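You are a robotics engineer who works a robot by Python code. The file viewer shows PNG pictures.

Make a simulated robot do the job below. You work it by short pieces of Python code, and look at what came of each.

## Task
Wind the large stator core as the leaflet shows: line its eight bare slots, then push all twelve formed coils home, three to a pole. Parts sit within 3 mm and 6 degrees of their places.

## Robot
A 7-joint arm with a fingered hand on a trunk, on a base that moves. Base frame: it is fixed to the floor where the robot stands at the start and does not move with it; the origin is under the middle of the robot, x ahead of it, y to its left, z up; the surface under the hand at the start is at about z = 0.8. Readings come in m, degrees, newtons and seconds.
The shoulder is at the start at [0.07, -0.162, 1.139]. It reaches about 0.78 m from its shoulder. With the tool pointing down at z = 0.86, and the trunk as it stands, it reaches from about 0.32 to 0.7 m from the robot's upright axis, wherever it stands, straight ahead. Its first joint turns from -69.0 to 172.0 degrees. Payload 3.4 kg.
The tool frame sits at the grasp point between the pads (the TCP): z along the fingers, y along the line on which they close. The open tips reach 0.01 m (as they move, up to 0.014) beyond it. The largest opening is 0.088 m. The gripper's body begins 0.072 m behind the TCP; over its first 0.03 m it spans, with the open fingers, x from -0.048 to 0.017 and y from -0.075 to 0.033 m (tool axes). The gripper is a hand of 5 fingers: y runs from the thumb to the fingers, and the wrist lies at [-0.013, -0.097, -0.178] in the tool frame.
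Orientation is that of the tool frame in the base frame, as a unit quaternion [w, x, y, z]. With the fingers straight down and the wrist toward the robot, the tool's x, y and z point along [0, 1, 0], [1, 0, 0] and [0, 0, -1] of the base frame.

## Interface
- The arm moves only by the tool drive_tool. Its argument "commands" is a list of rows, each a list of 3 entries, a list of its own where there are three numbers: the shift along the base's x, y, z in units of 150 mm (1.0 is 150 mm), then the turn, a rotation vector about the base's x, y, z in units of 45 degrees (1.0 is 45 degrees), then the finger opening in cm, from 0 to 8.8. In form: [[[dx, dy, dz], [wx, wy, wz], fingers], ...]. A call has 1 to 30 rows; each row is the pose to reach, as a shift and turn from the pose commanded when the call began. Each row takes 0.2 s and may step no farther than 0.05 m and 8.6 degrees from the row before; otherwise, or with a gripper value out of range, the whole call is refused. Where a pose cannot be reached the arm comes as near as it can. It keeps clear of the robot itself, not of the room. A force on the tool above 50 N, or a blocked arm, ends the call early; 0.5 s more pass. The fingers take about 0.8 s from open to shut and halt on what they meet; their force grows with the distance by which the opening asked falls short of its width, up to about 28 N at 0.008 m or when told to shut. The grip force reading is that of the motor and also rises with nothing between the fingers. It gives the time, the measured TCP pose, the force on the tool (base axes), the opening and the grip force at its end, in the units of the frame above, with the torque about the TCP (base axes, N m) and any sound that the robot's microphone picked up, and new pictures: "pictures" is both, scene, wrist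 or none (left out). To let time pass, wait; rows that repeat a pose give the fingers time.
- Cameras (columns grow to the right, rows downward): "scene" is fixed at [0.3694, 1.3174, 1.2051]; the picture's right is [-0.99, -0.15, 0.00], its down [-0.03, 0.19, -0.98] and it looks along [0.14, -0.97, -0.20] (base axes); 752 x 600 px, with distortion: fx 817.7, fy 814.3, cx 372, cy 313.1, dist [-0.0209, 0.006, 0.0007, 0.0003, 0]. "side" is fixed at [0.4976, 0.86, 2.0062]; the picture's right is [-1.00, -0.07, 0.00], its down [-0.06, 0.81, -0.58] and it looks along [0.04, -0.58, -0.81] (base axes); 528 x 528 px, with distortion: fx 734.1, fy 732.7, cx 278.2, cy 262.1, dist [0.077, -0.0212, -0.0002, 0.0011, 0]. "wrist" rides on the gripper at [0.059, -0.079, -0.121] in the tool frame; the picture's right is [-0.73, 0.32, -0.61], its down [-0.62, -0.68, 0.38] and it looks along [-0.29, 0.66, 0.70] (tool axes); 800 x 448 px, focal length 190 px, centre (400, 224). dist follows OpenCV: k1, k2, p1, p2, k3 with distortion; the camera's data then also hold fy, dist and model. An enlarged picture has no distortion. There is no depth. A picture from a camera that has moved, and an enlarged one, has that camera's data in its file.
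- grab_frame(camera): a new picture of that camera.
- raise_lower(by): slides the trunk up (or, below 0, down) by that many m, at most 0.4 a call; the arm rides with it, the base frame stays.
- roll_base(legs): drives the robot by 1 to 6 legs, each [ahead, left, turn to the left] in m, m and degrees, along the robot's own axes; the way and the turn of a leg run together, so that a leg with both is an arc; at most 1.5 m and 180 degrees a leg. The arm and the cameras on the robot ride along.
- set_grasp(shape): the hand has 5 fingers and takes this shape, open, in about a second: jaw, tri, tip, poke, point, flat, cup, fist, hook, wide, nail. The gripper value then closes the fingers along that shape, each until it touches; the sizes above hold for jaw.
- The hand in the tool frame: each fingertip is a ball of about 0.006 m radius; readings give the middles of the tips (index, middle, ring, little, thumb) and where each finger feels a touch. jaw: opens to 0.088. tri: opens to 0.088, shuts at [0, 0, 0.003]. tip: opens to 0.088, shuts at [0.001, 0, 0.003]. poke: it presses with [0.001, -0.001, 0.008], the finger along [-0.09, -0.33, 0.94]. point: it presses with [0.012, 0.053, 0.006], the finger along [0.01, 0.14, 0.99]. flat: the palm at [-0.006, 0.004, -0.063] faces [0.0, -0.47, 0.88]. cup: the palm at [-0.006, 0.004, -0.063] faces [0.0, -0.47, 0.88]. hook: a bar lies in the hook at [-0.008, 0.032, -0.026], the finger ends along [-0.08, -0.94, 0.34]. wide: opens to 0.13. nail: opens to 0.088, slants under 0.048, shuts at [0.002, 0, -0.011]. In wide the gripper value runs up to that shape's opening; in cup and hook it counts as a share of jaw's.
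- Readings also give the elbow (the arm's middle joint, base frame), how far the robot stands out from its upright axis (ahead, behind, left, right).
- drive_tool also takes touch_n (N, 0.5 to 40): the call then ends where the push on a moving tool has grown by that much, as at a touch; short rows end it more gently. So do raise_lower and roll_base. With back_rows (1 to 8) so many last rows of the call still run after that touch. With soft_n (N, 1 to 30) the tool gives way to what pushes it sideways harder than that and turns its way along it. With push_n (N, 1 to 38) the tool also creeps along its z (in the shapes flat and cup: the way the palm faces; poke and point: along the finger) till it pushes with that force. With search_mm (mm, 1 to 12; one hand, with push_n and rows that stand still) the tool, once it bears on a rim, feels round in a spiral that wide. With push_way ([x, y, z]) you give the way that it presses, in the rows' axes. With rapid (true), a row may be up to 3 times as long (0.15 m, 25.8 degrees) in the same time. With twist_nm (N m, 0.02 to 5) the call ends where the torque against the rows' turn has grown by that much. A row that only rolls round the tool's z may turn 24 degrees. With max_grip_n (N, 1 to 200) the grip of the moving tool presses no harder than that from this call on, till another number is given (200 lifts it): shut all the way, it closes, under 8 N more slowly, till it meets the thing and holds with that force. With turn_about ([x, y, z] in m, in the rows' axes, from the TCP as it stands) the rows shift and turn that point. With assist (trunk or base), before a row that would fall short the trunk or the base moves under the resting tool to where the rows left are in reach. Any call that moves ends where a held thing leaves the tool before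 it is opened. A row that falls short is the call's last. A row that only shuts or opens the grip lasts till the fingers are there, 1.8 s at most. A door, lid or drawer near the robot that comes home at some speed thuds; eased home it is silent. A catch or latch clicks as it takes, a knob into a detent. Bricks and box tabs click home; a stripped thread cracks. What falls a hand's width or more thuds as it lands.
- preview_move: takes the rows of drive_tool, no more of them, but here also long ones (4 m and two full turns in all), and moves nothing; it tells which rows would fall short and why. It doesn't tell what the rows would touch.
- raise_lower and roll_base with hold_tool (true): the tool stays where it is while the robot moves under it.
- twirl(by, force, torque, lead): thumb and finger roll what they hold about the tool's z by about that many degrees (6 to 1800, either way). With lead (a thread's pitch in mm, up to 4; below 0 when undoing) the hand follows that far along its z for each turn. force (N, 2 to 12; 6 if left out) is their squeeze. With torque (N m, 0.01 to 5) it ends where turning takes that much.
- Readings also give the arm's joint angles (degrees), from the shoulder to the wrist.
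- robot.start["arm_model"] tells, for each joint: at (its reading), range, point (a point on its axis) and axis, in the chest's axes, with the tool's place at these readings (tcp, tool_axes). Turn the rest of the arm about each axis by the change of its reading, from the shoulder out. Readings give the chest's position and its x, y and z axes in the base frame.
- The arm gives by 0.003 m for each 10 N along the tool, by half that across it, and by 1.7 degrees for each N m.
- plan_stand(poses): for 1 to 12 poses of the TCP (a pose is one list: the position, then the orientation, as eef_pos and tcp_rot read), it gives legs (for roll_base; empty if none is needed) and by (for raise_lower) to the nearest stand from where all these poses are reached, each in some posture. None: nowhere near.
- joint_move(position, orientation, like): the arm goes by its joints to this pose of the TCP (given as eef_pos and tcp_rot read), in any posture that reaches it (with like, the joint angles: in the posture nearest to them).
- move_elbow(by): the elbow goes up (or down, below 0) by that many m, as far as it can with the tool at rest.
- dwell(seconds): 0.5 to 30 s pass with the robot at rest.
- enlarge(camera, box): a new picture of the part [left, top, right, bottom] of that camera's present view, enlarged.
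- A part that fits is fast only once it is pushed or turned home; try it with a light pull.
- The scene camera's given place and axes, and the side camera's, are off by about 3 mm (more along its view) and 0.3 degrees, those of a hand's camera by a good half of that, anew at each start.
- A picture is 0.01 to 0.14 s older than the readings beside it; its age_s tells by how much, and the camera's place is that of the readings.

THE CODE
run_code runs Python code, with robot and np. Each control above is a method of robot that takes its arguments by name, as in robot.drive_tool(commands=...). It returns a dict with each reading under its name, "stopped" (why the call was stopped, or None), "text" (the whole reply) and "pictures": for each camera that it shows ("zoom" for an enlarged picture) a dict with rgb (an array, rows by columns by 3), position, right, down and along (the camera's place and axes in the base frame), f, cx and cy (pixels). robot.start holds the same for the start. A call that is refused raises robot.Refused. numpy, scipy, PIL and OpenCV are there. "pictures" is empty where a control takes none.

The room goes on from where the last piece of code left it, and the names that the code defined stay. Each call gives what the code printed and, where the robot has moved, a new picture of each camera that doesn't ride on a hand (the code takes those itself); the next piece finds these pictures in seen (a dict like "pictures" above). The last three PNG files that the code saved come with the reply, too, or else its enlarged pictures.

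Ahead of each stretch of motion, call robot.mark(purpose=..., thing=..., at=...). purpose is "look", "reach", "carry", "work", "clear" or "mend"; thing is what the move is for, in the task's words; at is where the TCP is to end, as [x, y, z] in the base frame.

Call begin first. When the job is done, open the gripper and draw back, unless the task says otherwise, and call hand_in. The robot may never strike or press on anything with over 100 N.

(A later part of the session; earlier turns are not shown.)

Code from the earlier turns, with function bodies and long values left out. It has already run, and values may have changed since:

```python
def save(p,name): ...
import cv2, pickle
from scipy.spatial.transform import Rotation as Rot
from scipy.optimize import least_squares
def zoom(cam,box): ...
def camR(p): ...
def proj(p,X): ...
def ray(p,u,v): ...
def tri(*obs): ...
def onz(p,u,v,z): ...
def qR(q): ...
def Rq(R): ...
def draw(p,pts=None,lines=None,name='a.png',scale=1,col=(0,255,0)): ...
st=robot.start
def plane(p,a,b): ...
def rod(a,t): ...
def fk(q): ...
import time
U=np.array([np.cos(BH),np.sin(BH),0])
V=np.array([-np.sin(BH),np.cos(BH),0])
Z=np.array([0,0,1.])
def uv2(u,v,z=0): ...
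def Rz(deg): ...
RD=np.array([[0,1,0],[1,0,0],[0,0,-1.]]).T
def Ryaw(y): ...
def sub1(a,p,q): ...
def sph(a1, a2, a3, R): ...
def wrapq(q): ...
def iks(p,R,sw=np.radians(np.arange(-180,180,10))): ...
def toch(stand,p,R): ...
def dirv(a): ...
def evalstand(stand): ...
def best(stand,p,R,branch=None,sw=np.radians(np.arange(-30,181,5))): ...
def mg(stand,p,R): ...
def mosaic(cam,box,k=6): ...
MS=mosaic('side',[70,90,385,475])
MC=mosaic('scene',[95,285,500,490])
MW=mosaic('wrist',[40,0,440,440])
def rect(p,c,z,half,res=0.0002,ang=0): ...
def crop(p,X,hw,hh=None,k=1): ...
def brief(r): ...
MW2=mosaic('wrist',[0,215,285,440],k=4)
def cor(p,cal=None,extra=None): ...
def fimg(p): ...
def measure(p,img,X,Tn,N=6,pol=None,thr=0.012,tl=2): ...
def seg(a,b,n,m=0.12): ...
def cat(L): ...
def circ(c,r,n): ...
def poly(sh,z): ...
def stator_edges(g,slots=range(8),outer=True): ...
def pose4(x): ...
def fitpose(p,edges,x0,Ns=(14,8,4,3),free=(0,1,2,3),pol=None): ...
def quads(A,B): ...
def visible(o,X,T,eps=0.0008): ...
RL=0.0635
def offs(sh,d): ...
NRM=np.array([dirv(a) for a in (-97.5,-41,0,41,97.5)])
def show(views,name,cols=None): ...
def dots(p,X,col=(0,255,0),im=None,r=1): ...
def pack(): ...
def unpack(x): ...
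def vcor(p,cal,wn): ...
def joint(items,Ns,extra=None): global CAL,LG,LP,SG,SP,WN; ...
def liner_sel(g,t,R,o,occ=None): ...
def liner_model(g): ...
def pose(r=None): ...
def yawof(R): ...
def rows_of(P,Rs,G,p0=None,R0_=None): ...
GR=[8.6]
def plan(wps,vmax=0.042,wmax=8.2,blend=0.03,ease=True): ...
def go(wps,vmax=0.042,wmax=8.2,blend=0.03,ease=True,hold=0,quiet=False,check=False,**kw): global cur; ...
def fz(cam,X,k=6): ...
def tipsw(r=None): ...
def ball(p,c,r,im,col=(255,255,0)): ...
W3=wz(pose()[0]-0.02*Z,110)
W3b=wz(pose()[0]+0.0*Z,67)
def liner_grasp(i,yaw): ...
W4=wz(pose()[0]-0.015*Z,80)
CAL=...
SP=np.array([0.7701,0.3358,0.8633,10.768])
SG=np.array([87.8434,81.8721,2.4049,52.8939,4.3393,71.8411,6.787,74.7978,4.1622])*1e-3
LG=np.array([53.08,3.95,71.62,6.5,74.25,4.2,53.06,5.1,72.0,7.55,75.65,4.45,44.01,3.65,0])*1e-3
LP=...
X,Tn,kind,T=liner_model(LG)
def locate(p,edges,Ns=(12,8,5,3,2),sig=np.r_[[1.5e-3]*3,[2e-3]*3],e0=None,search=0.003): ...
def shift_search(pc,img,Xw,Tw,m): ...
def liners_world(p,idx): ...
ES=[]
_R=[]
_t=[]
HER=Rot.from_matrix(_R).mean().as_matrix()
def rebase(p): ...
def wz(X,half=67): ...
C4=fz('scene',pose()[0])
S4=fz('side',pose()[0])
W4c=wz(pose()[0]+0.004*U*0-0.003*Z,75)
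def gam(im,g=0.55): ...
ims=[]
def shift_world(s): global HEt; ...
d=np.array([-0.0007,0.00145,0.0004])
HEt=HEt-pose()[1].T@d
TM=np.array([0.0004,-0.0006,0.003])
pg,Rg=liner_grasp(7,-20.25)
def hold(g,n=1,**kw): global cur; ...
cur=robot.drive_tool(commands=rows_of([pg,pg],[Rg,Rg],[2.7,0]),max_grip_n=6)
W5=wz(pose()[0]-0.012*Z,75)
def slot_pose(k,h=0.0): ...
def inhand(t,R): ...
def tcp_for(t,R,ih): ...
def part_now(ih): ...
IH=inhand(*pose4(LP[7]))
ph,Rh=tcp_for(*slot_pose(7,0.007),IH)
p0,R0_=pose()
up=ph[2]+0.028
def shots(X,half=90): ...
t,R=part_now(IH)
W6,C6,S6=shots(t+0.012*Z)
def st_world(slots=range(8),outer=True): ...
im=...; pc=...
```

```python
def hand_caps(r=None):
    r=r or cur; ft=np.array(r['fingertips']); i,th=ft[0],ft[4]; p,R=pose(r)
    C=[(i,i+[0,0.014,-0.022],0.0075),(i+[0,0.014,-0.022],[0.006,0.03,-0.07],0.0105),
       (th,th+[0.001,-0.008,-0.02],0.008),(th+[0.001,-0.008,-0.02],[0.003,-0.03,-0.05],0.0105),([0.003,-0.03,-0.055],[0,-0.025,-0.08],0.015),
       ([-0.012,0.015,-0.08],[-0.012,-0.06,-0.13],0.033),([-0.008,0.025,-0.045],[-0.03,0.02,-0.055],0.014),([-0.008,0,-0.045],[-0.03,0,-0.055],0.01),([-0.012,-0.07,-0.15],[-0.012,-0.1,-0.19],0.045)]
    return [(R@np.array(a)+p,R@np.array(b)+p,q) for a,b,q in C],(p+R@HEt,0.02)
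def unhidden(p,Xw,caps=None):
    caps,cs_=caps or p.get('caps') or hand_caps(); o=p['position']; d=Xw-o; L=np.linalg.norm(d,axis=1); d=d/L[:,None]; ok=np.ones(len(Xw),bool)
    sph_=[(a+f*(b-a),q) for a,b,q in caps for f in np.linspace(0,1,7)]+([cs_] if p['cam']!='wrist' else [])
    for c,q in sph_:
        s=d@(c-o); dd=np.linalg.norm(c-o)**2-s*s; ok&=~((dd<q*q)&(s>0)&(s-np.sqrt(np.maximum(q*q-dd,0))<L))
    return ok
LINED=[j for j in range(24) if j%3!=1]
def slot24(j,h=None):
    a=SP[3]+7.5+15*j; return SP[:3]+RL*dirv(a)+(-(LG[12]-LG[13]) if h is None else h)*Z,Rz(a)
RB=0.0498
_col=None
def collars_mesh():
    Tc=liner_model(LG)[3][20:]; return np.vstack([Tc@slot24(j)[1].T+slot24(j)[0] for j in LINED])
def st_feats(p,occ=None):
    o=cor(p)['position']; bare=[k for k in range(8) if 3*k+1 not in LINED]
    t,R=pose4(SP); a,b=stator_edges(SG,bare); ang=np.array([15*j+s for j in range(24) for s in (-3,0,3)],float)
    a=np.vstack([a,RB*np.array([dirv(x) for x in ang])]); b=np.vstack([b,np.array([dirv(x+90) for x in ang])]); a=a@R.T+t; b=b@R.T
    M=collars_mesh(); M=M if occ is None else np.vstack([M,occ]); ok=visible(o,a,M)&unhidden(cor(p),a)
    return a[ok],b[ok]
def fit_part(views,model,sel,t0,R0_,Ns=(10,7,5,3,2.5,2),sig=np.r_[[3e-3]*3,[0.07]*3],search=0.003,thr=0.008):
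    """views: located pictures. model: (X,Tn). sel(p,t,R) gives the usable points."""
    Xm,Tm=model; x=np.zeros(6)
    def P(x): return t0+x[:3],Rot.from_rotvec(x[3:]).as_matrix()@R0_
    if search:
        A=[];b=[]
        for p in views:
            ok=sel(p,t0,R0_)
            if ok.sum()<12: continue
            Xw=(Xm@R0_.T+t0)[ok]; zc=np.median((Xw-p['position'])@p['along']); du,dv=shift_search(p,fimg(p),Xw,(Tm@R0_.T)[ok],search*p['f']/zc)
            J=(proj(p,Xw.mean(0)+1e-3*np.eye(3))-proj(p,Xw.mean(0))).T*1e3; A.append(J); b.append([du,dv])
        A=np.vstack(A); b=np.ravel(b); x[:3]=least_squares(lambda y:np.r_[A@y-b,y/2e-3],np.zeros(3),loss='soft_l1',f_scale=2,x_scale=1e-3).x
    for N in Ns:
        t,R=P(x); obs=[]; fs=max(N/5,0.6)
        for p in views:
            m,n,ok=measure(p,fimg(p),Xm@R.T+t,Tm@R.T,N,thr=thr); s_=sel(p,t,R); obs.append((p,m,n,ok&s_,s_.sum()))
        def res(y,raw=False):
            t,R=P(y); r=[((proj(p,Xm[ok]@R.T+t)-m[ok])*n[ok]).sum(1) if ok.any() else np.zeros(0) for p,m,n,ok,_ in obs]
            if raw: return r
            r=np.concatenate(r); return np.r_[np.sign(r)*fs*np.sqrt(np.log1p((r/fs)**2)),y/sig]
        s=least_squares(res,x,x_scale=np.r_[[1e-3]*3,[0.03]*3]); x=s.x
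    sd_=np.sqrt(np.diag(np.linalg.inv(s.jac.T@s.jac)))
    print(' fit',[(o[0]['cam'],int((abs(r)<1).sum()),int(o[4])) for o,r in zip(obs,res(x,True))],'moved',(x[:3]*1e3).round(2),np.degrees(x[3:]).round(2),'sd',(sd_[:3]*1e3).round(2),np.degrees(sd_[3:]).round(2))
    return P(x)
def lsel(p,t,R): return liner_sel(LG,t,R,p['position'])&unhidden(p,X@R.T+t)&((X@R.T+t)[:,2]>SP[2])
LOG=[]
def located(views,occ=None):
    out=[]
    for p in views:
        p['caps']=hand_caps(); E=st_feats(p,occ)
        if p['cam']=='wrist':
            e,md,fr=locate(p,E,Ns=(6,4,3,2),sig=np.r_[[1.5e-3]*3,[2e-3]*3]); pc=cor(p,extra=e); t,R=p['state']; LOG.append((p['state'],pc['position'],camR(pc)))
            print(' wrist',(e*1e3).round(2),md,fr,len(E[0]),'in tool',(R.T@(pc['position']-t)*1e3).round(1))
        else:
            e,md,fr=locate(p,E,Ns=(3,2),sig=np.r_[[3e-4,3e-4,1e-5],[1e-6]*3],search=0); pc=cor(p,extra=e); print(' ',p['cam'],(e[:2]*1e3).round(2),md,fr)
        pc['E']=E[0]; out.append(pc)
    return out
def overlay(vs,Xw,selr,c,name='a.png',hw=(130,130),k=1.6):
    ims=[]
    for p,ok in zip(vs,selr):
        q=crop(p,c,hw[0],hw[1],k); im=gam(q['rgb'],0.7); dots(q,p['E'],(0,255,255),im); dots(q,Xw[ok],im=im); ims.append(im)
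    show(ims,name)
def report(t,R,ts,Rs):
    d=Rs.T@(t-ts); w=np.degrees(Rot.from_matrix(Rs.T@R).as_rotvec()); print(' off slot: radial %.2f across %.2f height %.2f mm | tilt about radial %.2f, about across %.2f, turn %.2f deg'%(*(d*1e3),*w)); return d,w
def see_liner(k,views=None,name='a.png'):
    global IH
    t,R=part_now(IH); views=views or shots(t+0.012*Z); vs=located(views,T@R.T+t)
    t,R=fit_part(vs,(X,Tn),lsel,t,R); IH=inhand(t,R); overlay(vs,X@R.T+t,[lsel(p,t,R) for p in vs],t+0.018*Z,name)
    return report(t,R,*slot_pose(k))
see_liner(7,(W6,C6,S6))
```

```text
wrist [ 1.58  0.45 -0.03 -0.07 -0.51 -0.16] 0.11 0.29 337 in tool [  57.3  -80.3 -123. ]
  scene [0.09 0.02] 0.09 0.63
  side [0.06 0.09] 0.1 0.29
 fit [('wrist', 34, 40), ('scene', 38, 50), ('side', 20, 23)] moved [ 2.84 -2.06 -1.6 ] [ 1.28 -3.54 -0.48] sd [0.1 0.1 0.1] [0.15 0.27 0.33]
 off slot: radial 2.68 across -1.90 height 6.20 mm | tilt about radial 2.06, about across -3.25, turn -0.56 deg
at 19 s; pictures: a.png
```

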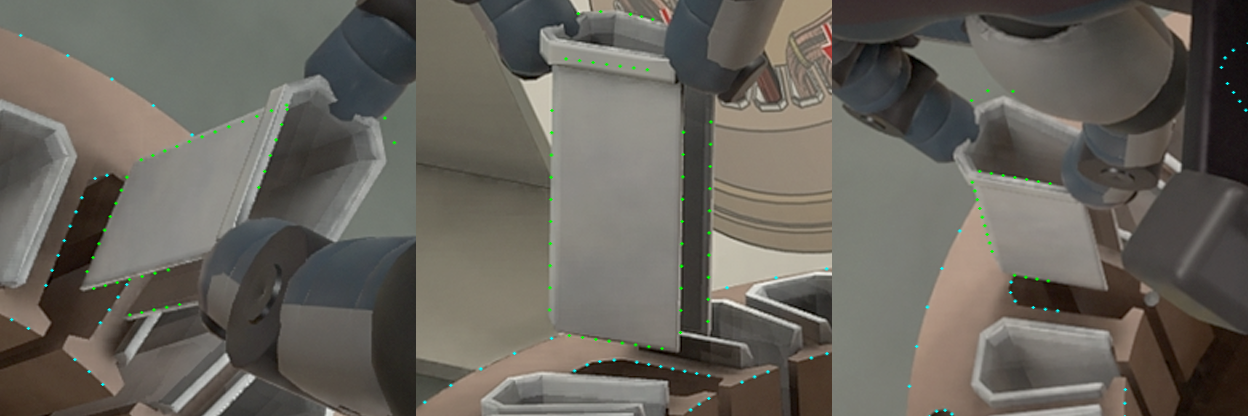

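```python
def liner_model(g):
    o=np.array([RL,0,0]); H,hc,tp=g[12:15]
    B0=poly(g[:6],0)-o; B2=poly(g[:6],H-hc)-o
    C0=poly(g[6:12],H-hc)-o; C1=poly(g[6:12],H-0.0004)-o; CI=poly(offs(g[6:12],-0.0011),H-0.0001)-o
    T=np.vstack([quads(B0,B2),quads(B2,C0),quads(C0,C1),quads(C1,CI)])
    L=[];kind=[]
    for i in range(6): L.append(seg(B0[i],B2[i],14,0.05)); kind+= [('v',i)]*14
    for i,s in ((0,1),(5,-1)):
        d=np.array([0,s*0.0008,0]); L.append(seg(B0[i]+d,B2[i]+d,14,0.05)); kind+=[('vi',i)]*14
    for i,n in enumerate((10,2,3,2,10)):
        for nm,P in (('b',B0),('c0',C0),('c1',C1),('ci',CI)): L.append(seg(P[i],P[i+1],n,0.1 if n>3 else 0.3)); kind+=[(nm,i)]*n
    X,Tn=cat(L); return X,Tn,kind,T
X,Tn,kind,T=liner_model(LG)
def liner_sel(g,t,R,o,occ=None):
    ol=R.T@(o-t); ok=visible(ol,X,T,0.002); vd=ol/np.linalg.norm(ol); fr=NRM@vd
    for j,(k,i) in enumerate(kind):
        if k=='v' and 0<i<5: ok[j]&=(fr[i-1]*fr[i]<0)
        if k=='v' and i in (0,5): f=fr[0 if i==0 else 4]; ok[j]&=(vd[0]>=0 and f>0.1)
        if k=='vi': f=fr[0 if i==0 else 4]; ok[j]&=(vd[0]<0 or f<-0.1)
        if k in('b','c0'): ok[j]&=fr[i]>0.12
        if k=='c1': ok[j]&=fr[i]<-0.05
        if k=='ci': ok[j]&=fr[i]>0.0
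    if occ is not None and len(occ): ok&=visible(o,X@R.T+t,occ)
    return ok
def grads(p,s):
    key='g%.1f'%s
    if key not in p:
        b=fimg(p); gx=cv2.Sobel(b,cv2.CV_32F,1,0)/8; gy=cv2.Sobel(b,cv2.CV_32F,0,1)/8
        a=(gx*gx).mean(2); c=(gy*gy).mean(2); d=(gx*gy).mean(2); m=np.sqrt(a+c)+1e-6
        w=np.clip((m-0.004)/0.02,0,1)/(m*m); p[key]=cv2.GaussianBlur(np.dstack([(a-c)*w,2*d*w]),(0,0),s)
    return p[key]
rng=np.random.default_rng(0)
def global_fit(views,model,sel,t0,R0_,piv,sig=np.r_[[1.2e-3]*3,[0.04]*3],n=1500):
    Xm,Tm=model; c=t0+R0_@piv; data=[]
    for p in views:
        ok=sel(p,t0,R0_)
        if ok.sum()<5: continue
        Xw=Xm[ok]@R0_.T+t0; uv=proj(p,Xw); tt=proj(p,Xw+1e-4*(Tm[ok]@R0_.T))-uv; th=np.arctan2(tt[:,0],-tt[:,1]); data.append((p,Xw-c,np.c_[np.cos(2*th),np.sin(2*th)]))
    def score(xs,s):
        Rm=Rot.from_rotvec(xs[:,3:]).as_matrix(); tot=-0.5*((xs/sig)**2).sum(1)*0.5
        for p,Xr,o in data:
            Q=np.einsum('nij,kj->nki',Rm,Xr)+c+xs[:,None,:3]; uv=proj(p,Q.reshape(-1,3)).reshape(len(xs),-1,2).astype(np.float32)
            g=cv2.remap(grads(p,s),uv[...,0],uv[...,1],cv2.INTER_LINEAR); tot+=np.clip((g*o[None]).sum(-1),0,None).sum(1)
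        return tot
    xs=rng.normal(size=(n*4,6))*sig; sd_=sig*0.5
    for it,s in enumerate((2.0,2.0,2.0,1.2,1.2,1.2,0.6,0.6,0.6)):
        sc_=score(xs,s); top=xs[np.argsort(-sc_)[:max(60-6*it,10)]]
        xs=np.vstack([top,top[rng.integers(len(top),size=n)]+rng.normal(size=(n,6))*sd_*rng.uniform(0.2,1,size=(n,1))]); sd_=sd_*0.72
    x=top[0]; Rd=Rot.from_rotvec(x[3:]).as_matrix(); print(' search',(x[:3]*1e3).round(2),np.degrees(x[3:]).round(2),'score %.0f of %d'%(sc_.max(),sum(len(d[1]) for d in data)))
    return c+x[:3]+Rd@(t0-c),Rd@R0_
def see_liner(k,views=None,name='a.png',sig=np.r_[[1.2e-3]*3,[0.04]*3]):
    global IH,LASTV
    t,R=part_now(IH); views=views or shots(t+0.012*Z); LASTV=views; vs=located(views,T@R.T+t)
    t,R=global_fit(vs,(X,Tn),lsel,t,R,np.array([0,0,0.039]),sig)
    t,R=fit_part(vs,(X,Tn),lsel,t,R,Ns=(2,2,1.5),search=0); IH=inhand(t,R); overlay(vs,X@R.T+t,[lsel(p,t,R) for p in vs],t+0.018*Z,name,hw=(105,125),k=2)
    return report(t,R,*slot_pose(k))
IH=(np.array([0.0002,-0.0022,0.0425]),RD.T.copy())
see_liner(7,(W6,C6,S6))
```

```text
wrist [ 1.58  0.45 -0.03 -0.07 -0.51 -0.16] 0.11 0.29 337 in tool [  57.3  -80.3 -123. ]
  scene [0.09 0.02] 0.09 0.63
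  side [0.06 0.09] 0.1 0.29
 search [-0.77 -0.86 -1.66] [-2.21 -5.57 -0.35] score 123 of 177
 fit [('wrist', 48, 60), ('scene', 59, 70), ('side', 25, 38)] moved [-0.2   0.3   0.18] [0.01 0.16 0.11] sd [0.09 0.08 0.07] [0.12 0.21 0.29]
 off slot: radial 2.64 across -1.92 height 6.53 mm | tilt about radial -1.37, about across -5.78, turn -0.29 deg
at 19 s; pictures: a.png
```

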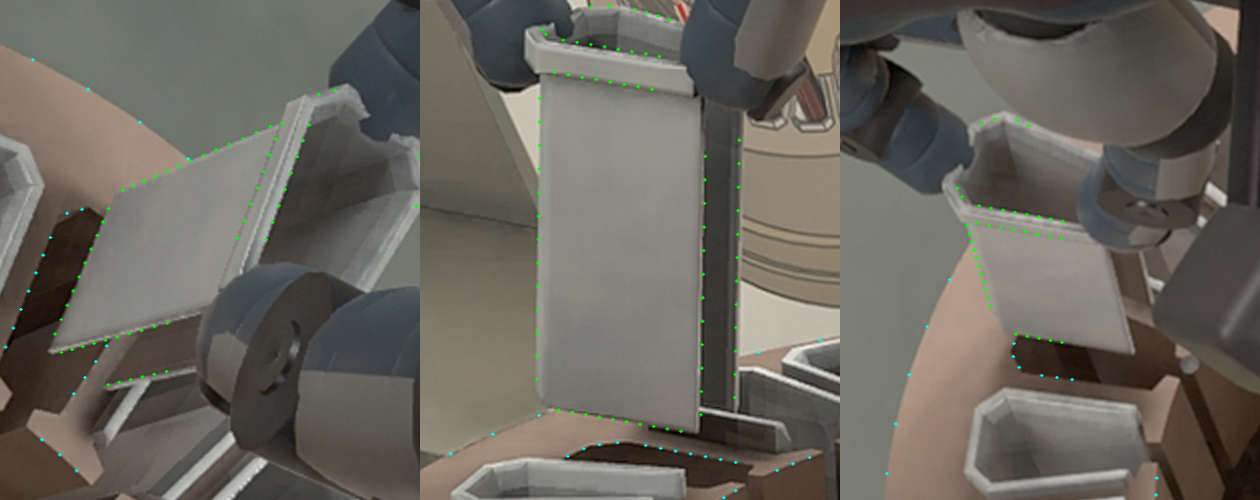

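```python
pt,Rt=tcp_for(*slot_pose(7,0.002),IH)
go([(pt,Rt,0)],vmax=0.006,wmax=3,hold=1); time.sleep(0.6)
see_liner(7,sig=np.r_[[0.6e-3]*3,[0.015]*3]); print(cur['fingertips'],cur['joint angles'])
```

```text
rows 4 stop None err mm [ 1.6  1.1 -0.5] deg [ 0.23 -0.04 -0.17] F [0.6, 0.0, -0.5] w 0.0197 ff 5.6 t 20.5
 wrist [ 0.78  1.72 -0.19 -1.31  0.59  1.37] 0.14 0.26 324 in tool [  57.1  -81.6 -122.1]
  scene [-0.02  0.05] 0.1 0.6
  side [0.07 0.09] 0.09 0.36
 search [-1.13  0.13 -0.99] [ 0.08 -0.29  0.28] score 96 of 130
 fit [('wrist', 53, 60), ('scene', 49, 70), ('side', 0, 0)] moved [-0.05  0.12  0.07] [ 0.02 -0.06  0.01] sd [0.09 0.09 0.11] [0.14 0.21 0.28]
 off slot: radial 0.30 across 1.68 height 0.62 mm | tilt about radial 0.40, about across -0.32, turn 0.12 deg
[[0.0, 0.0135, 0.0035], [-0.0077, -0.0017, -0.0488], [-0.0207, -0.0045, -0.0548], [-0.0311, -0.0046, -0.0584], [-0.0004, -0.0152, 0.0025]] [55.6, 25.4, -97.0, 85.1, 24.4, -64.4, 94.5]
at 20 s; pictures: scene, side, a.png
```

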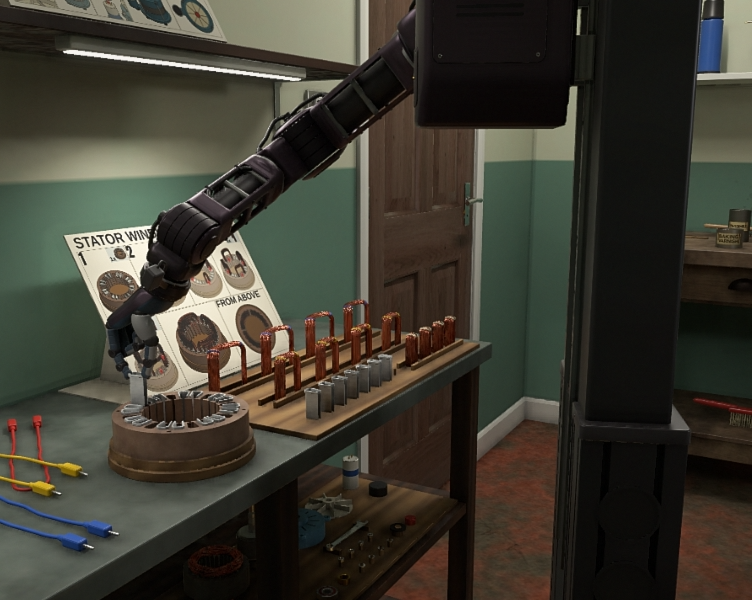

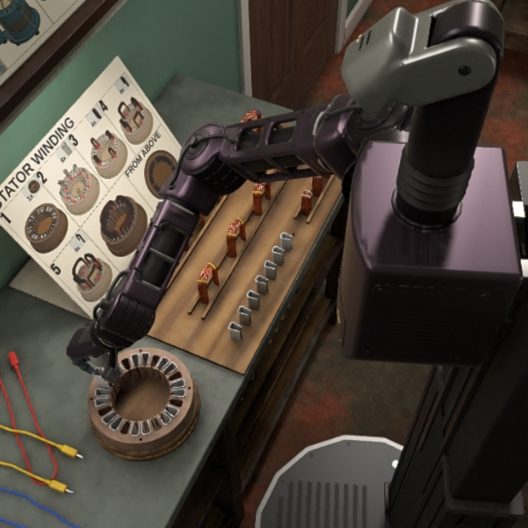

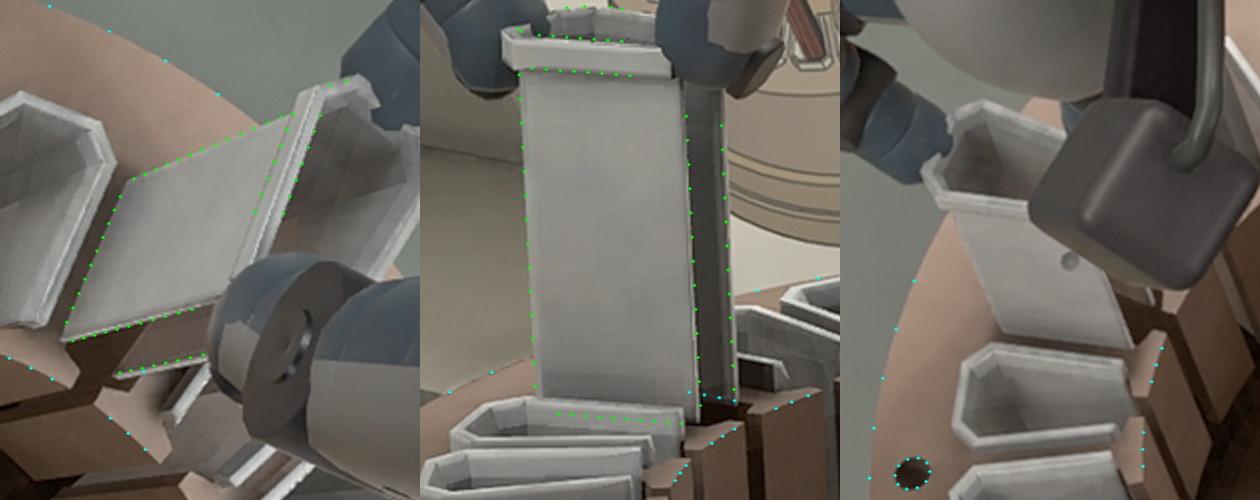

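```python
def lsel(p,t,R):
    Xw=X@R.T+t; return liner_sel(LG,t,R,p['position'],collars_mesh())&unhidden(p,Xw)&(Xw[:,2]>SP[2]-0.0003)
def nudge(dp,dR=None,n=2,**kw):
    global cur
    p0,R0_=pose(); w=np.zeros(3) if dR is None else Rot.from_matrix(dR).as_rotvec()/(np.pi/4)
    cur=robot.drive_tool(commands=[[list(map(float,dp/0.15)),list(map(float,w)),float(GR[0])]]*n,**kw); p,R=pose()
    print('asked',(dp*1e3).round(2),'read',((p-p0)*1e3).round(1),'F',cur['wrist_force'],cur['stopped'],'t',cur['time_s'])
t,R=part_now(IH); ts,Rs=slot_pose(7,0.001)
nudge(ts-t); time.sleep(0.5)
see_liner(7,sig=np.r_[[0.8e-3]*3,[0.01]*3]); print(cur['joint angles'])
```

```text
asked [-0.64 -1.58  0.38] read [-2.1 -1.2  0.2] F [0.0, 0.3, 0.2] None t 20.9
 wrist [ 1.06  0.67 -0.27 -0.42 -0.35  1.49] 0.1 0.29 333 in tool [  57.6  -80.8 -122.7]
  scene [-0.01  0.05] 0.09 0.63
  side [0.07 0.09] 0.08 0.38
 search [ 1.06 -0.26 -0.3 ] [-0.03  0.03  0.05] score 98 of 121
 fit [('wrist', 57, 61), ('scene', 48, 62), ('side', 2, 3)] moved [-0.03 -0.02 -0.17] [-0.03  0.1  -0.16] sd [0.09 0.08 0.1 ] [0.15 0.21 0.29]
 off slot: radial -0.42 across 0.18 height 0.34 mm | tilt about radial 0.57, about across -0.26, turn 0.16 deg
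[55.6, 25.7, -97.0, 85.7, 24.2, -64.6, 94.6]
at 21 s; pictures: scene, side, a.png
```

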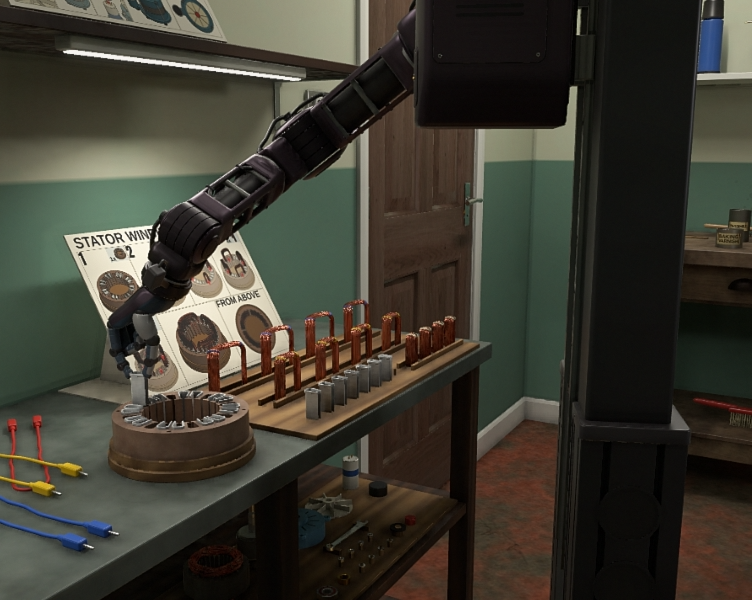

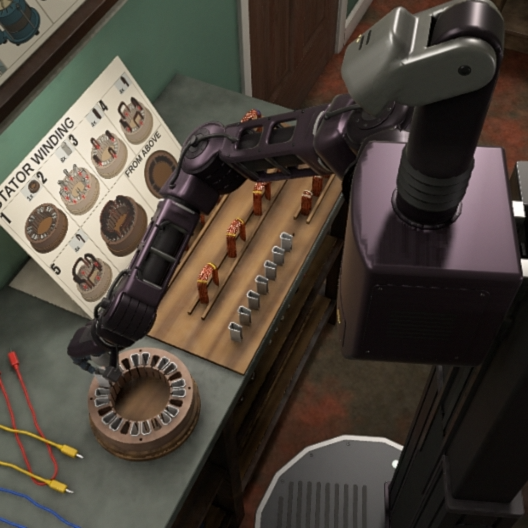

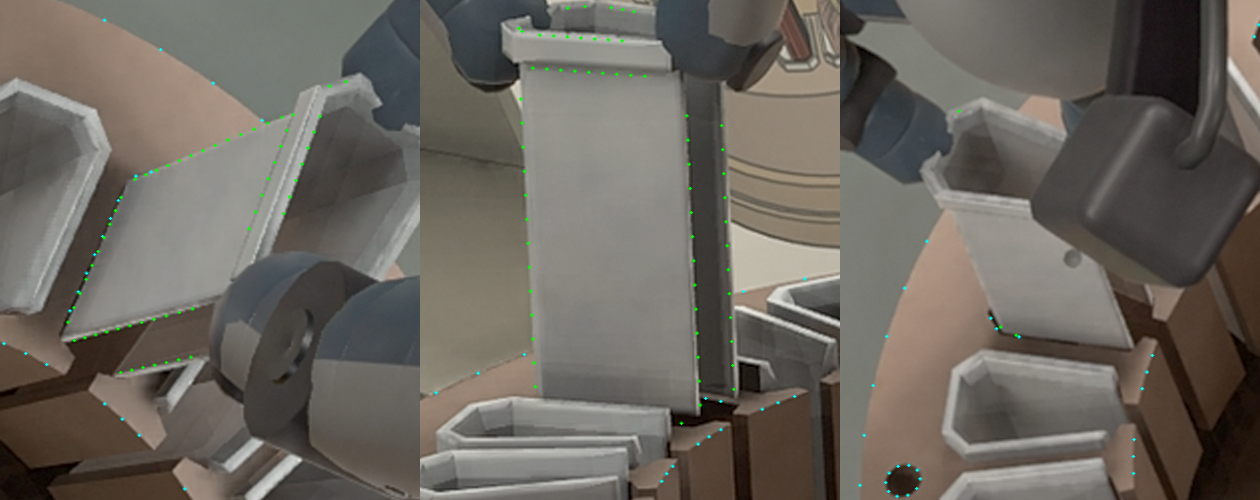

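```python
def slide(lat,depths,touch=3,**kw):
    global cur
    p0,R0_=pose(); rows=[[list(map(float,(lat-d*Z)/0.15)),[0,0,0],float(GR[0])] for d in depths]
    cur=robot.drive_tool(commands=rows,touch_n=touch,**kw); p,R=pose()
    print('slide read',((p-p0)*1e3).round(1),'F',cur['wrist_force'],'|',cur['stopped'],'w',cur['gripper_width'],'t',cur['time_s'],[l for l in cur['text'].split('\n') if 'sound' in l or 'hear' in l])
robot.mark(purpose='work',thing='slot liner 1 into its slot',at=list(map(float,tcp_for(*slot_pose(7,-0.03),IH)[0])))
t,R=part_now(IH); ts,Rs=slot_pose(7); lat=(ts-t)*[1,1,0]
slide(lat,np.array([0,1,2,3.5,6,10,15,20,25,29])*1e-3); time.sleep(0.5); print(cur['text'])
see_liner(7,sig=np.r_[[1.5e-3]*3,[0.03]*3])
```

```text
slide read [  1.1  -1.2 -29.3] F [-0.1, 0.4, 0.0] | None w 0.0197 t 23.4 []
time_s: 23.4
eef_pos: [0.837, 0.3199, 0.879]
tcp_rot: [-0.045, 0.773, 0.632, -0.021]
wrist_force: [-0.1, 0.4, 0.0]
wrist_torque: [-0.01, 0.0, -0.01]
gripper_width: 0.0197
finger_force: 6.0
shape: tip
fingertips: [[0.0, 0.0135, 0.0035], [-0.0077, -0.0017, -0.0488], [-0.0207, -0.0045, -0.0548], [-0.0311, -0.0046, -0.0584], [-0.0004, -0.0152, 0.0025]]
touch: [[0.0005, 0.0108, 0.0033], -, -, -, [-0.0009, -0.0133, 0.0021]]
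joint angles: [52.5, 23.5, -97.0, 79.1, 22.0, -60.3, 94.5]
elbow: [0.6424, 0.1198, 1.1932]
joints allow a turn about the tool's z of: [80.0, -60.0]
trunk travel left (down, up): [-0.862, 0.078]
robot x, y, heading: [0.3416, 0.3802, 0.1]
stands out: [0.541, 0.261, 0.261, 0.328]
chest position: [0.338, 0.3791, 1.3762]
chest axes: [[1.0, 0.0021, -0.0008], [-0.002, 1.0, 0.0012], [0.0008, -0.0012, 1.0]]
 wrist [ 0.8   0.82 -0.82 -0.45  0.22  0.34] 0.15 0.25 331 in tool [  57.8  -81.4 -122.9]
  scene [0.01 0.11] 0.1 0.62
  side [0.05 0.11] 0.08 0.37
 search [-0.24  0.72  0.95] [-0.35  1.56 -0.01] score 39 of 54
 fit [('wrist', 23, 25), ('scene', 21, 33), ('side', 2, 2)] moved [ 0.83 -0.94 -0.14] [-1.24 -1.29 -0.09] sd [0.47 0.51 0.11] [0.67 0.71 0.6 ]
 off slot: radial 0.68 across -1.42 height -28.15 mm | tilt about radial -1.19, about across -0.49, turn 0.05 deg
at 23 s; pictures: scene, side, a.png
```

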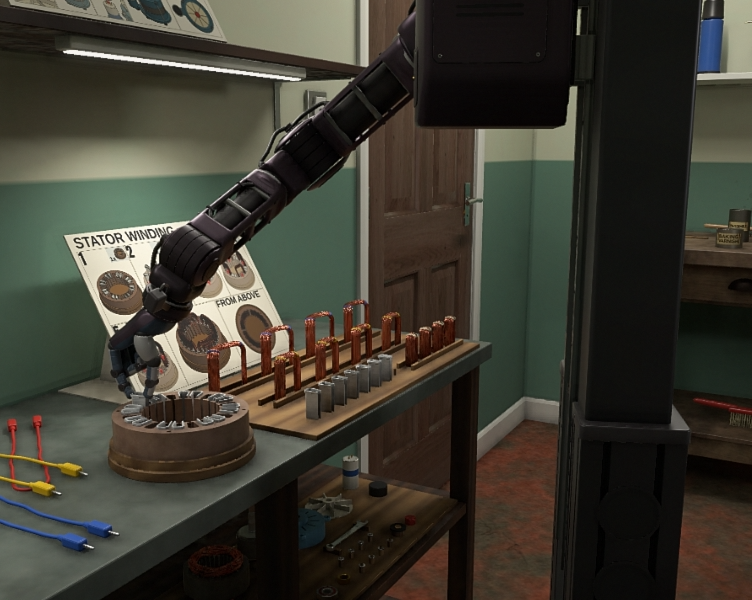

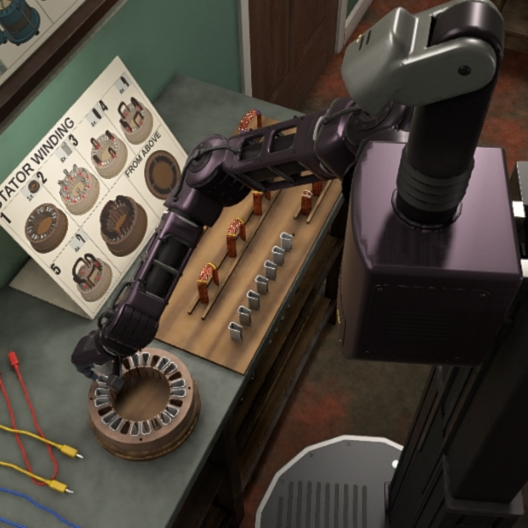

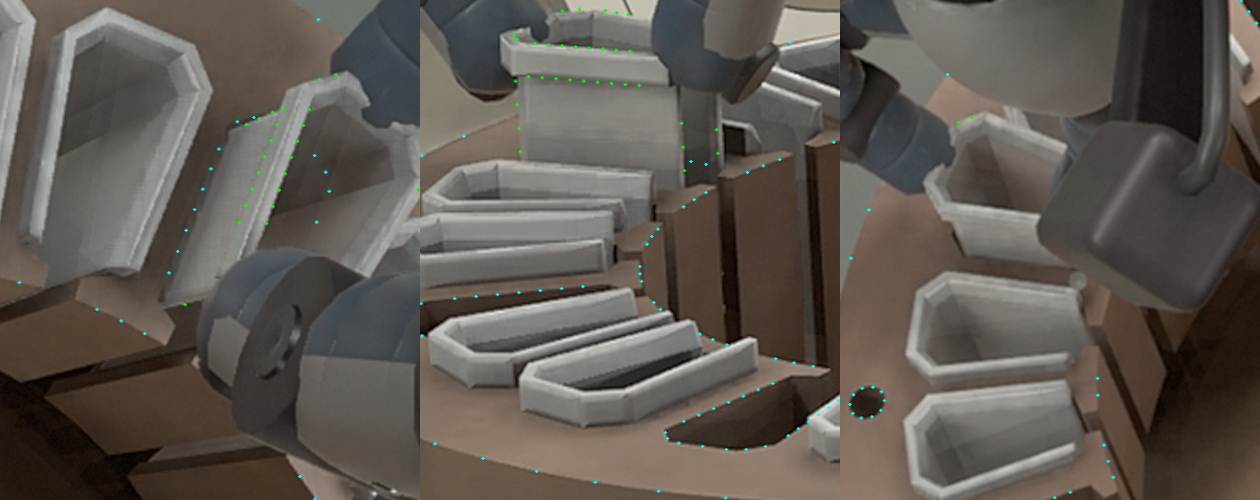

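```python
slide(np.zeros(3),np.array([3,6])*1e-3)
hold(2.8); time.sleep(0.6); print(cur['text'])
def slot_view(j,name='a.png',h=None,wrist=True):
    ts,Rs=slot24(j,h); c=ts+LG[12]*Z; views=shots(c); vs=located(views)
    ims=[]
    for p in vs:
        q=crop(p,c,105,90,2); im=gam(q['rgb'],0.7); Xw=X@Rs.T+ts; ok=liner_sel(LG,ts,Rs,p['position'])&(Xw[:,2]>SP[2]-0.0003); ims.append(dots(q,Xw[ok],im=im))
    show(ims,name); return vs
_=slot_view(22)
```

```text
slide read [ 0.   0.2 -5.1] F [0.3, -0.3, -0.5] | None w 0.0198 t 24.3 []
w 0.0252 ff 0.1 F [-0.2, -0.2, 0.4] None t 25.5
time_s: 25.5
eef_pos: [0.8371, 0.3212, 0.8745]
tcp_rot: [-0.046, 0.773, 0.633, -0.02]
wrist_force: [-0.2, -0.2, 0.4]
mean force: [0.17, -0.11, 0.87]
wrist_torque: [-0.01, -0.05, 0.02]
gripper_width: 0.0252
finger_force: 0.1
shape: tip
fingertips: [[0.0001, 0.0193, 0.0038], [-0.0078, -0.003, -0.039], [-0.0208, -0.0061, -0.0477], [-0.0291, -0.0071, -0.0522], [0.0001, -0.021, 0.0029]]
touch: [[0.0027, 0.0212, 0.0098], -, -, -, -]
joint angles: [52.0, 22.9, -97.0, 78.0, 21.5, -59.8, 94.6]
elbow: [0.6393, 0.125, 1.1936]
joints allow a turn about the tool's z of: [80.0, -60.0]
trunk travel left (down, up): [-0.862, 0.078]
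robot x, y, heading: [0.3416, 0.3802, 0.1]
stands out: [0.542, 0.261, 0.261, 0.325]
chest position: [0.3377, 0.3791, 1.3762]
chest axes: [[1.0, 0.002, -0.0006], [-0.002, 1.0, 0.0012], [0.0006, -0.0012, 1.0]]
 wrist [ 0.44  1.54 -0.92  0.58 -0.53  0.28] 0.12 0.22 329 in tool [  57.7  -82.  -122.5]
  scene [-0.01  0.06] 0.1 0.61
  side [-0.03  0.02] 0.06 0.31
at 25 s; pictures: scene, side, a.png
```

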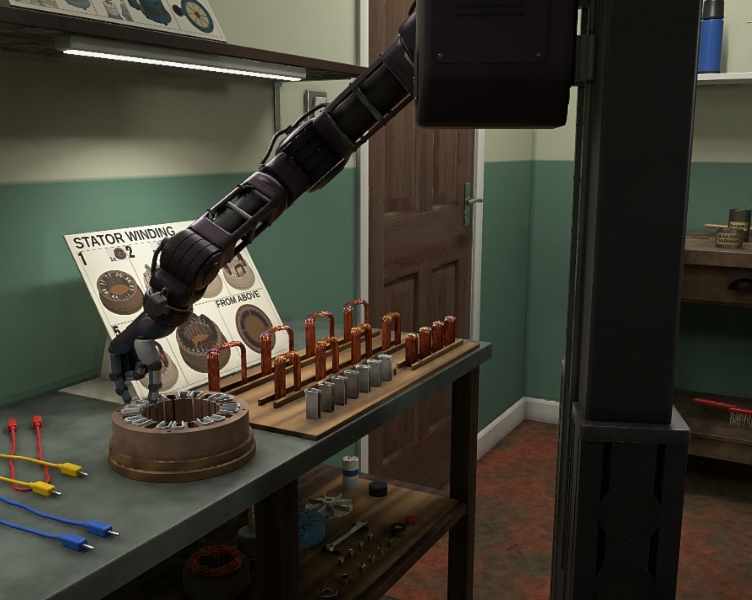

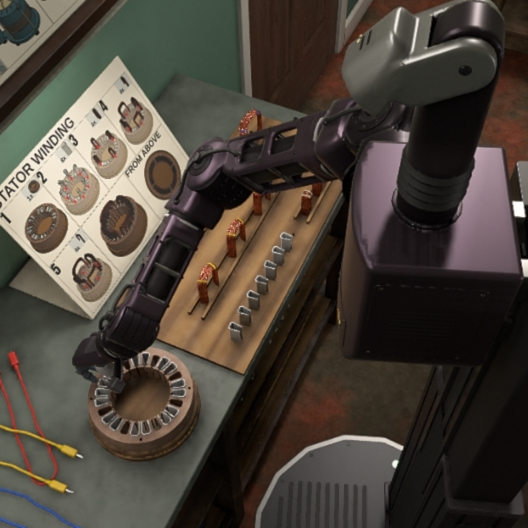

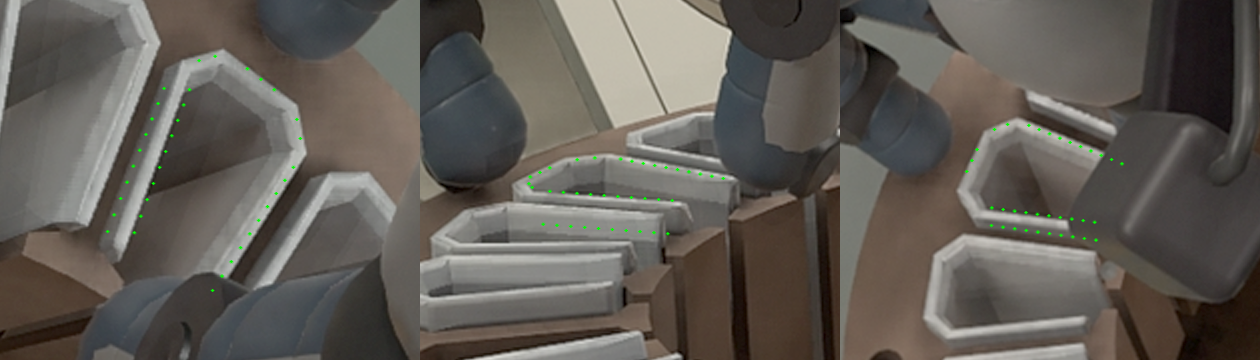

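```python
def seat(vs,j):
    ts,Rs=slot24(j); oth=np.vstack([T[20:]@slot24(i)[1].T+slot24(i)[0] for i in set(LINED+[j]) if i!=j])
    def sel(p,t,R):
        Xw=X@R.T+t; return liner_sel(LG,t,R,p['position'],oth)&unhidden(p,Xw)&(Xw[:,2]>SP[2]+0.0008)
    t,R=global_fit(vs,(X,Tn),sel,ts,Rs,np.array([0,0,0.042]),np.r_[5e-4,5e-4,1e-3,[0.004]*3],n=500)
    t,R=fit_part(vs,(X,Tn),sel,t,R,Ns=(2,1.5),search=0,sig=np.r_[[1e-3]*3,[0.003]*3])
    top=np.array([0,0,0.044]); d=Rs.T@(t+R@top-ts-Rs@top); print('slot',j,'top off (radial,across,up) mm',(d*1e3).round(2)); return d
for j in (22,23,0,2): seat(_,j)
```

```text
search [ 0.09  0.51 -0.05] [0.07 0.01 0.01] score 36 of 43
 fit [('wrist', 18, 21), ('scene', 18, 24), ('side', 3, 3)] moved [ 0.13 -0.07  0.07] [0.02 0.   0.04] sd [0.15 0.15 0.08] [0.16 0.17 0.17]
slot 22 top off (radial,across,up) mm [0.13 0.45 0.02]
 search [ 0.16  1.13 -0.16] [ 0.02 -0.02  0.22] score 52 of 64
 fit [('wrist', 14, 25), ('scene', 24, 27), ('side', 4, 14)] moved [ 0.34 -0.25 -0.18] [-0.05 -0.01 -0.  ] sd [0.15 0.14 0.08] [0.16 0.16 0.17]
slot 23 top off (radial,across,up) mm [ 0.54  0.88 -0.35]
 search [-0.26  1.24  0.14] [-0.02 -0.    0.03] score 65 of 80
 fit [('wrist', 16, 27), ('scene', 16, 27), ('side', 13, 27)] moved [ 0.21 -0.02  0.09] [ 0.04 -0.01 -0.01] sd [0.14 0.13 0.08] [0.17 0.17 0.17]
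slot 0 top off (radial,across,up) mm [0.32 1.15 0.24]
 search [-0.83  0.61 -0.32] [-0.1  -0.01  0.04] score 61 of 81
 fit [('wrist', 14, 27), ('scene', 16, 27), ('side', 15, 27)] moved [0.11 0.06 0.03] [-0.02 -0.04  0.01] sd [0.15 0.15 0.07] [0.17 0.17 0.16]
slot 2 top off (radial,across,up) mm [ 0.01  1.02 -0.28]
at 25 s; pictures: none, as the robot has not moved
```

```python
MW2['caps']=([],(np.zeros(3),0)); LINED0=list(LINED)
E=st_feats(MW2); e,md,fr=locate(MW2,E,Ns=(5,3,2)); print(e*1e3,md,fr); M2=cor(MW2,extra=e)
ims=[]
for j in (6,11,17):
    ts,Rs=slot24(j); a=SP[3]+7.5+15*j; im=rect(M2,ts,SP[2]+0.0033,0.015,0.00007,a); n=im.shape[0]
    for P_,col in ((poly(LG[6:12],0),(0,255,0)),(poly(offs(LG[6:12],-0.0011),0),(255,255,0)),(poly(offs(LG[:6],-0.0008),0),(255,0,0))):
        q=np.c_[(P_[:,0]-RL)/0.00007+(n-1)/2,-P_[:,1]/0.00007+(n-1)/2]; im=cv2.polylines(im.copy(),[np.round(q*16).astype(np.int32)],False,col,1,cv2.LINE_AA,4)
    ims.append(im)
show(ims,'a.png')
```

```text
[ 0.2964  0.7334 -0.6449 -1.0452  0.6412  1.0322] 0.11 0.96
at 25 s; pictures: a.png
```

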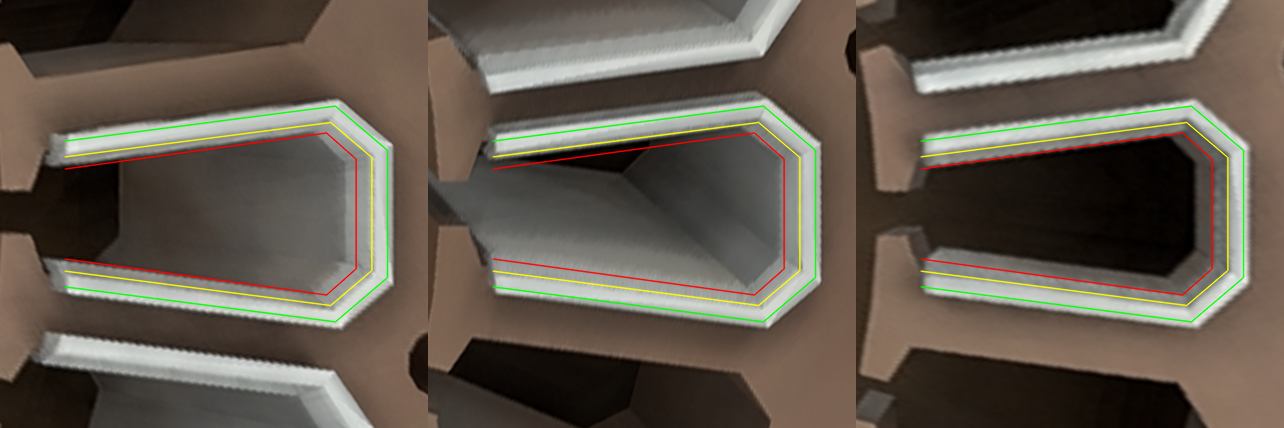

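```python
LG[6:12]=offs(LG[6:12],0.0003)
_src_ci=-0.00135
def liner_model(g):
    o=np.array([RL,0,0]); H,hc,tp=g[12:15]
    B0=poly(g[:6],0)-o; B2=poly(g[:6],H-hc)-o
    C0=poly(offs(g[6:12],-0.0002),H-hc)-o; C1=poly(g[6:12],H-0.0005)-o; CI=poly(offs(g[6:12],-0.0014),H-0.0001)-o
    T=np.vstack([quads(B0,B2),quads(B2,C0),quads(C0,C1),quads(C1,CI)])
    L=[];kind=[]
    for i in range(6): L.append(seg(B0[i],B2[i],14,0.05)); kind+= [('v',i)]*14
    for i,s in ((0,1),(5,-1)):
        d=np.array([0,s*0.0008,0]); L.append(seg(B0[i]+d,B2[i]+d,14,0.05)); kind+=[('vi',i)]*14
    for i,n in enumerate((10,2,3,2,10)):
        for nm,P in (('b',B0),('c0',C0),('c1',C1),('ci',CI)): L.append(seg(P[i],P[i+1],n,0.1 if n>3 else 0.3)); kind+=[(nm,i)]*n
    X,Tn=cat(L); return X,Tn,kind,T
X,Tn,kind,T=liner_model(LG)
LINED.append(22); HEt=np.array([58.1,-80.9,-122.4])*1e-3; IH_prev=IH
LEFT=[0,1,2,3,4,5,6]
def tcp_seen(pc):
    R=camR(pc).T@HER; return pc['position']-R@HEt,R
def look_liner(i,name='a.png'):
    p=wz(LP[i,:3]+0.028*Z,95); p['caps']=hand_caps(); E=liners_world(p,[j for j in LEFT if abs(j-i)<=1]); ok=unhidden(p,E[0]); E=(E[0][ok],E[1][ok])
    e,md,fr=locate(p,E,Ns=(4,3,2),sig=np.r_[[1e-3]*3,[1.5e-3]*3]); pc=cor(p,extra=e); ps,Rs=tcp_seen(pc)
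    print(' wrist',(e*1e3).round(2),md,fr,'seen-read',((ps-pose()[0])*1e3).round(1))
    im=dots(pc,E[0],im=gam(pc['rgb'],0.7))
    for c in np.array(cur['fingertips'])[[0,4]]@Rs.T+ps: ball(pc,c,0.006,im)
    show([im],name); return ps,Rs
def reach_liner(i,yaw,n):
    pg,Rg=liner_grasp(i,yaw); p0,R0_=pose(); zt=0.905
    robot.mark(purpose='clear',thing='slot liner %d'%(n-1),at=list(map(float,np.r_[p0[:2],zt])))
    robot.mark(purpose='reach',thing='slot liner %d'%n,at=list(map(float,pg)))
    go([(np.r_[p0[:2],zt],R0_,3.2),(np.r_[pg[:2],zt-0.005],Rg,3.4),(pg+0.012*Z,Rg,3.3),(pg,Rg,3.1)],blend=0.022,check=True,hold=1); time.sleep(0.6)
    ps,Rs=look_liner(i); print('to go (tool axes)',(Rg.T@(pg-ps)*1e3).round(2)); return pg-ps
dg=reach_liner(6,-20.25,2)
```

```text
rows 15 stop None err mm [-0.1 -1.  -2.9] deg [-0.42  0.4  -0.11] F [0.3, 0.2, 0.9] w 0.0303 ff 0.1 t 29.7
 wrist [ 0.74 -0.2  -1.08 -0.13  0.16  0.11] 0.45 0.8 seen-read [-0.3  0.1  1.3]
to go (tool axes) [ 1.01  0.1  -1.63]
at 30 s; pictures: scene, side, a.png
```

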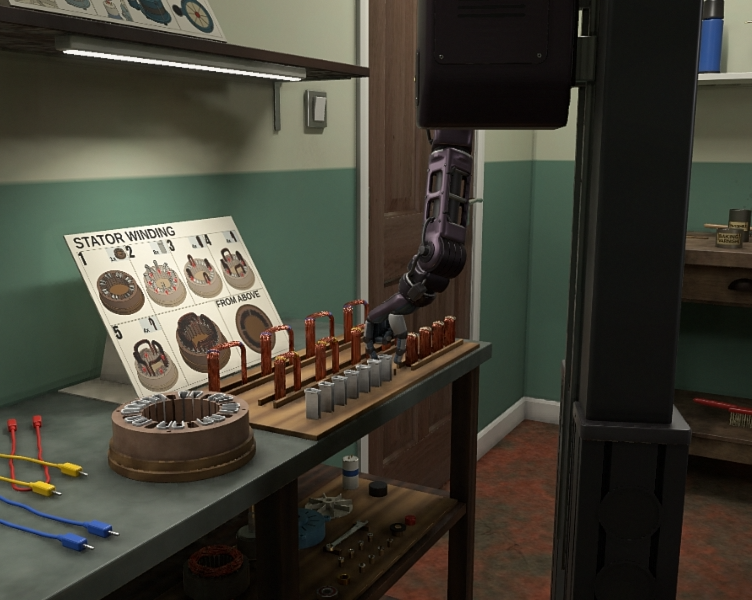

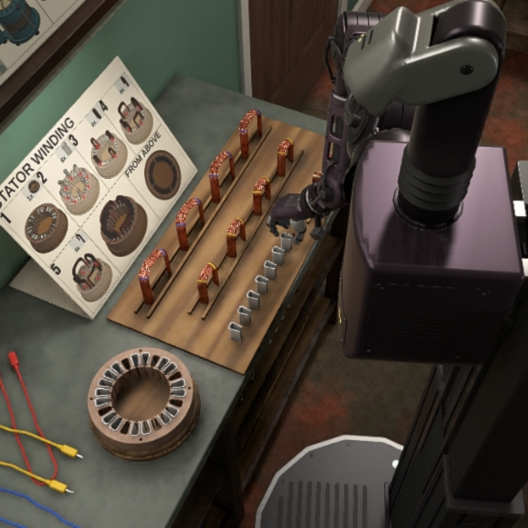

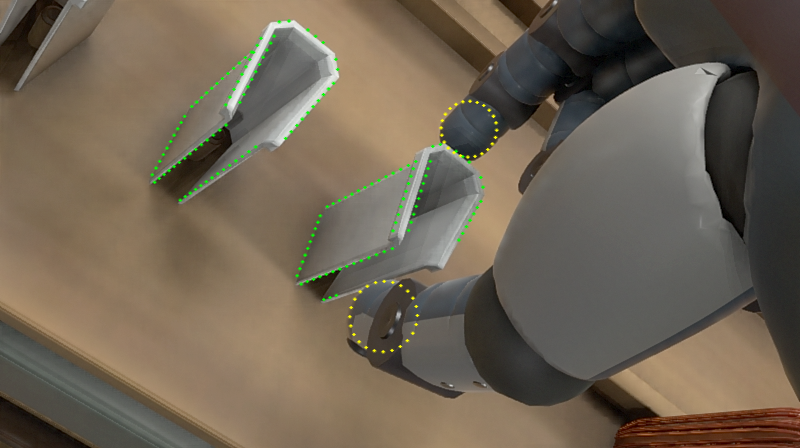

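```python
def close_on(dg,g0,force):
    global cur
    d=list(map(float,dg/0.15)); cur=robot.drive_tool(commands=[[d,[0,0,0],g0],[d,[0,0,0],0]],max_grip_n=force); GR[0]=0
    print('grip w',cur['gripper_width'],'ff',cur['finger_force'],'F',cur['wrist_force'],np.array(cur['fingertips'])[[0,4]].tolist(),cur.get('touch'))
def carry_liner(i,k,n,tilt=-5.5,h=0.007,via=None):
    """tilt: how the liner is expected to hang about the tool's x"""
    global IH
    t,R=pose4(LP[i]); pg,Rg=liner_grasp(i,yawof(pose()[1])); t_,R_=Rg.T@(t-pg),Rg.T@R
    Rt=Rot.from_euler('x',tilt,degrees=True).as_matrix(); IH=(TM+[0,-0.0008,0]+Rt@(t_-TM),Rt@R_); LEFT.remove(i)
    ph,Rh=tcp_for(*slot_pose(k,h),IH); p0,R0_=pose(); up=ph[2]+0.022
    robot.mark(purpose='carry',thing='slot liner %d'%n,at=list(map(float,ph)))
    dv=(ph-p0)*[1,1,0]; dv/=np.linalg.norm(dv)
    w=[(p0+0.035*Z,R0_,0),(np.r_[p0[:2],up]+0.008*dv,R0_,0)]
    if via is not None: w.append((np.r_[(p0[:2]+ph[:2])/2,up],Ryaw(via),0))
    go(w+[(np.r_[ph[:2],up],Rh,0),(ph,Rh,0)],vmax=0.038,blend=0.018,check=True,hold=1); time.sleep(0.6)
    return see_liner(k,sig=np.r_[[1.3e-3]*3,[0.04]*3])
close_on(dg,2.7,6)
if 0.017<cur['gripper_width']<0.024: carry_liner(6,0,2); print(cur['joint angles'],cur['fingertips'])
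```

```text
grip w 0.0186 ff 6.6 F [-0.4, 0.4, 0.5] [[0.0005, 0.0108, 0.0021], [0.0005, -0.0129, 0.0018]] [[0.0007, 0.0071, 0.0024], None, None, None, [-0.0008, -0.0139, 0.0045]]
rows 18 stop None err mm [-1.4  1.4  2.1] deg [0.03 0.01 0.02] F [-0.1, 0.0, -0.8] w 0.0169 ff 5.7 t 36.2
 wrist [-0.26  0.24 -0.82 -0.44  0.39  0.42] 0.08 0.23 305 in tool [  58.4  -81.7 -122.7]
  scene [0.08 0.02] 0.08 0.55
  side [-0.08 -0.04] 0.1 0.35
 search [-2.67 -0.51  3.92] [-2.21 -0.65  1.9 ] score 120 of 175
 fit [('wrist', 55, 62), ('scene', 51, 63), ('side', 30, 56)] moved [-0.02  0.12  0.12] [ 0.19 -0.08  0.55] sd [0.06 0.06 0.05] [0.12 0.14 0.31]
 off slot: radial -3.31 across 1.57 height 13.21 mm | tilt about radial -2.07, about across 0.49, turn 2.46 deg
[62.8, 24.5, -106.5, 84.4, 35.5, -39.5, 56.3] [[0.0005, 0.0108, 0.0021], [-0.0073, -0.0015, -0.0491], [-0.021, -0.0045, -0.0544], [-0.0313, -0.0044, -0.059], [0.0005, -0.0117, 0.0019]]
at 36 s; pictures: scene, side, a.png
```

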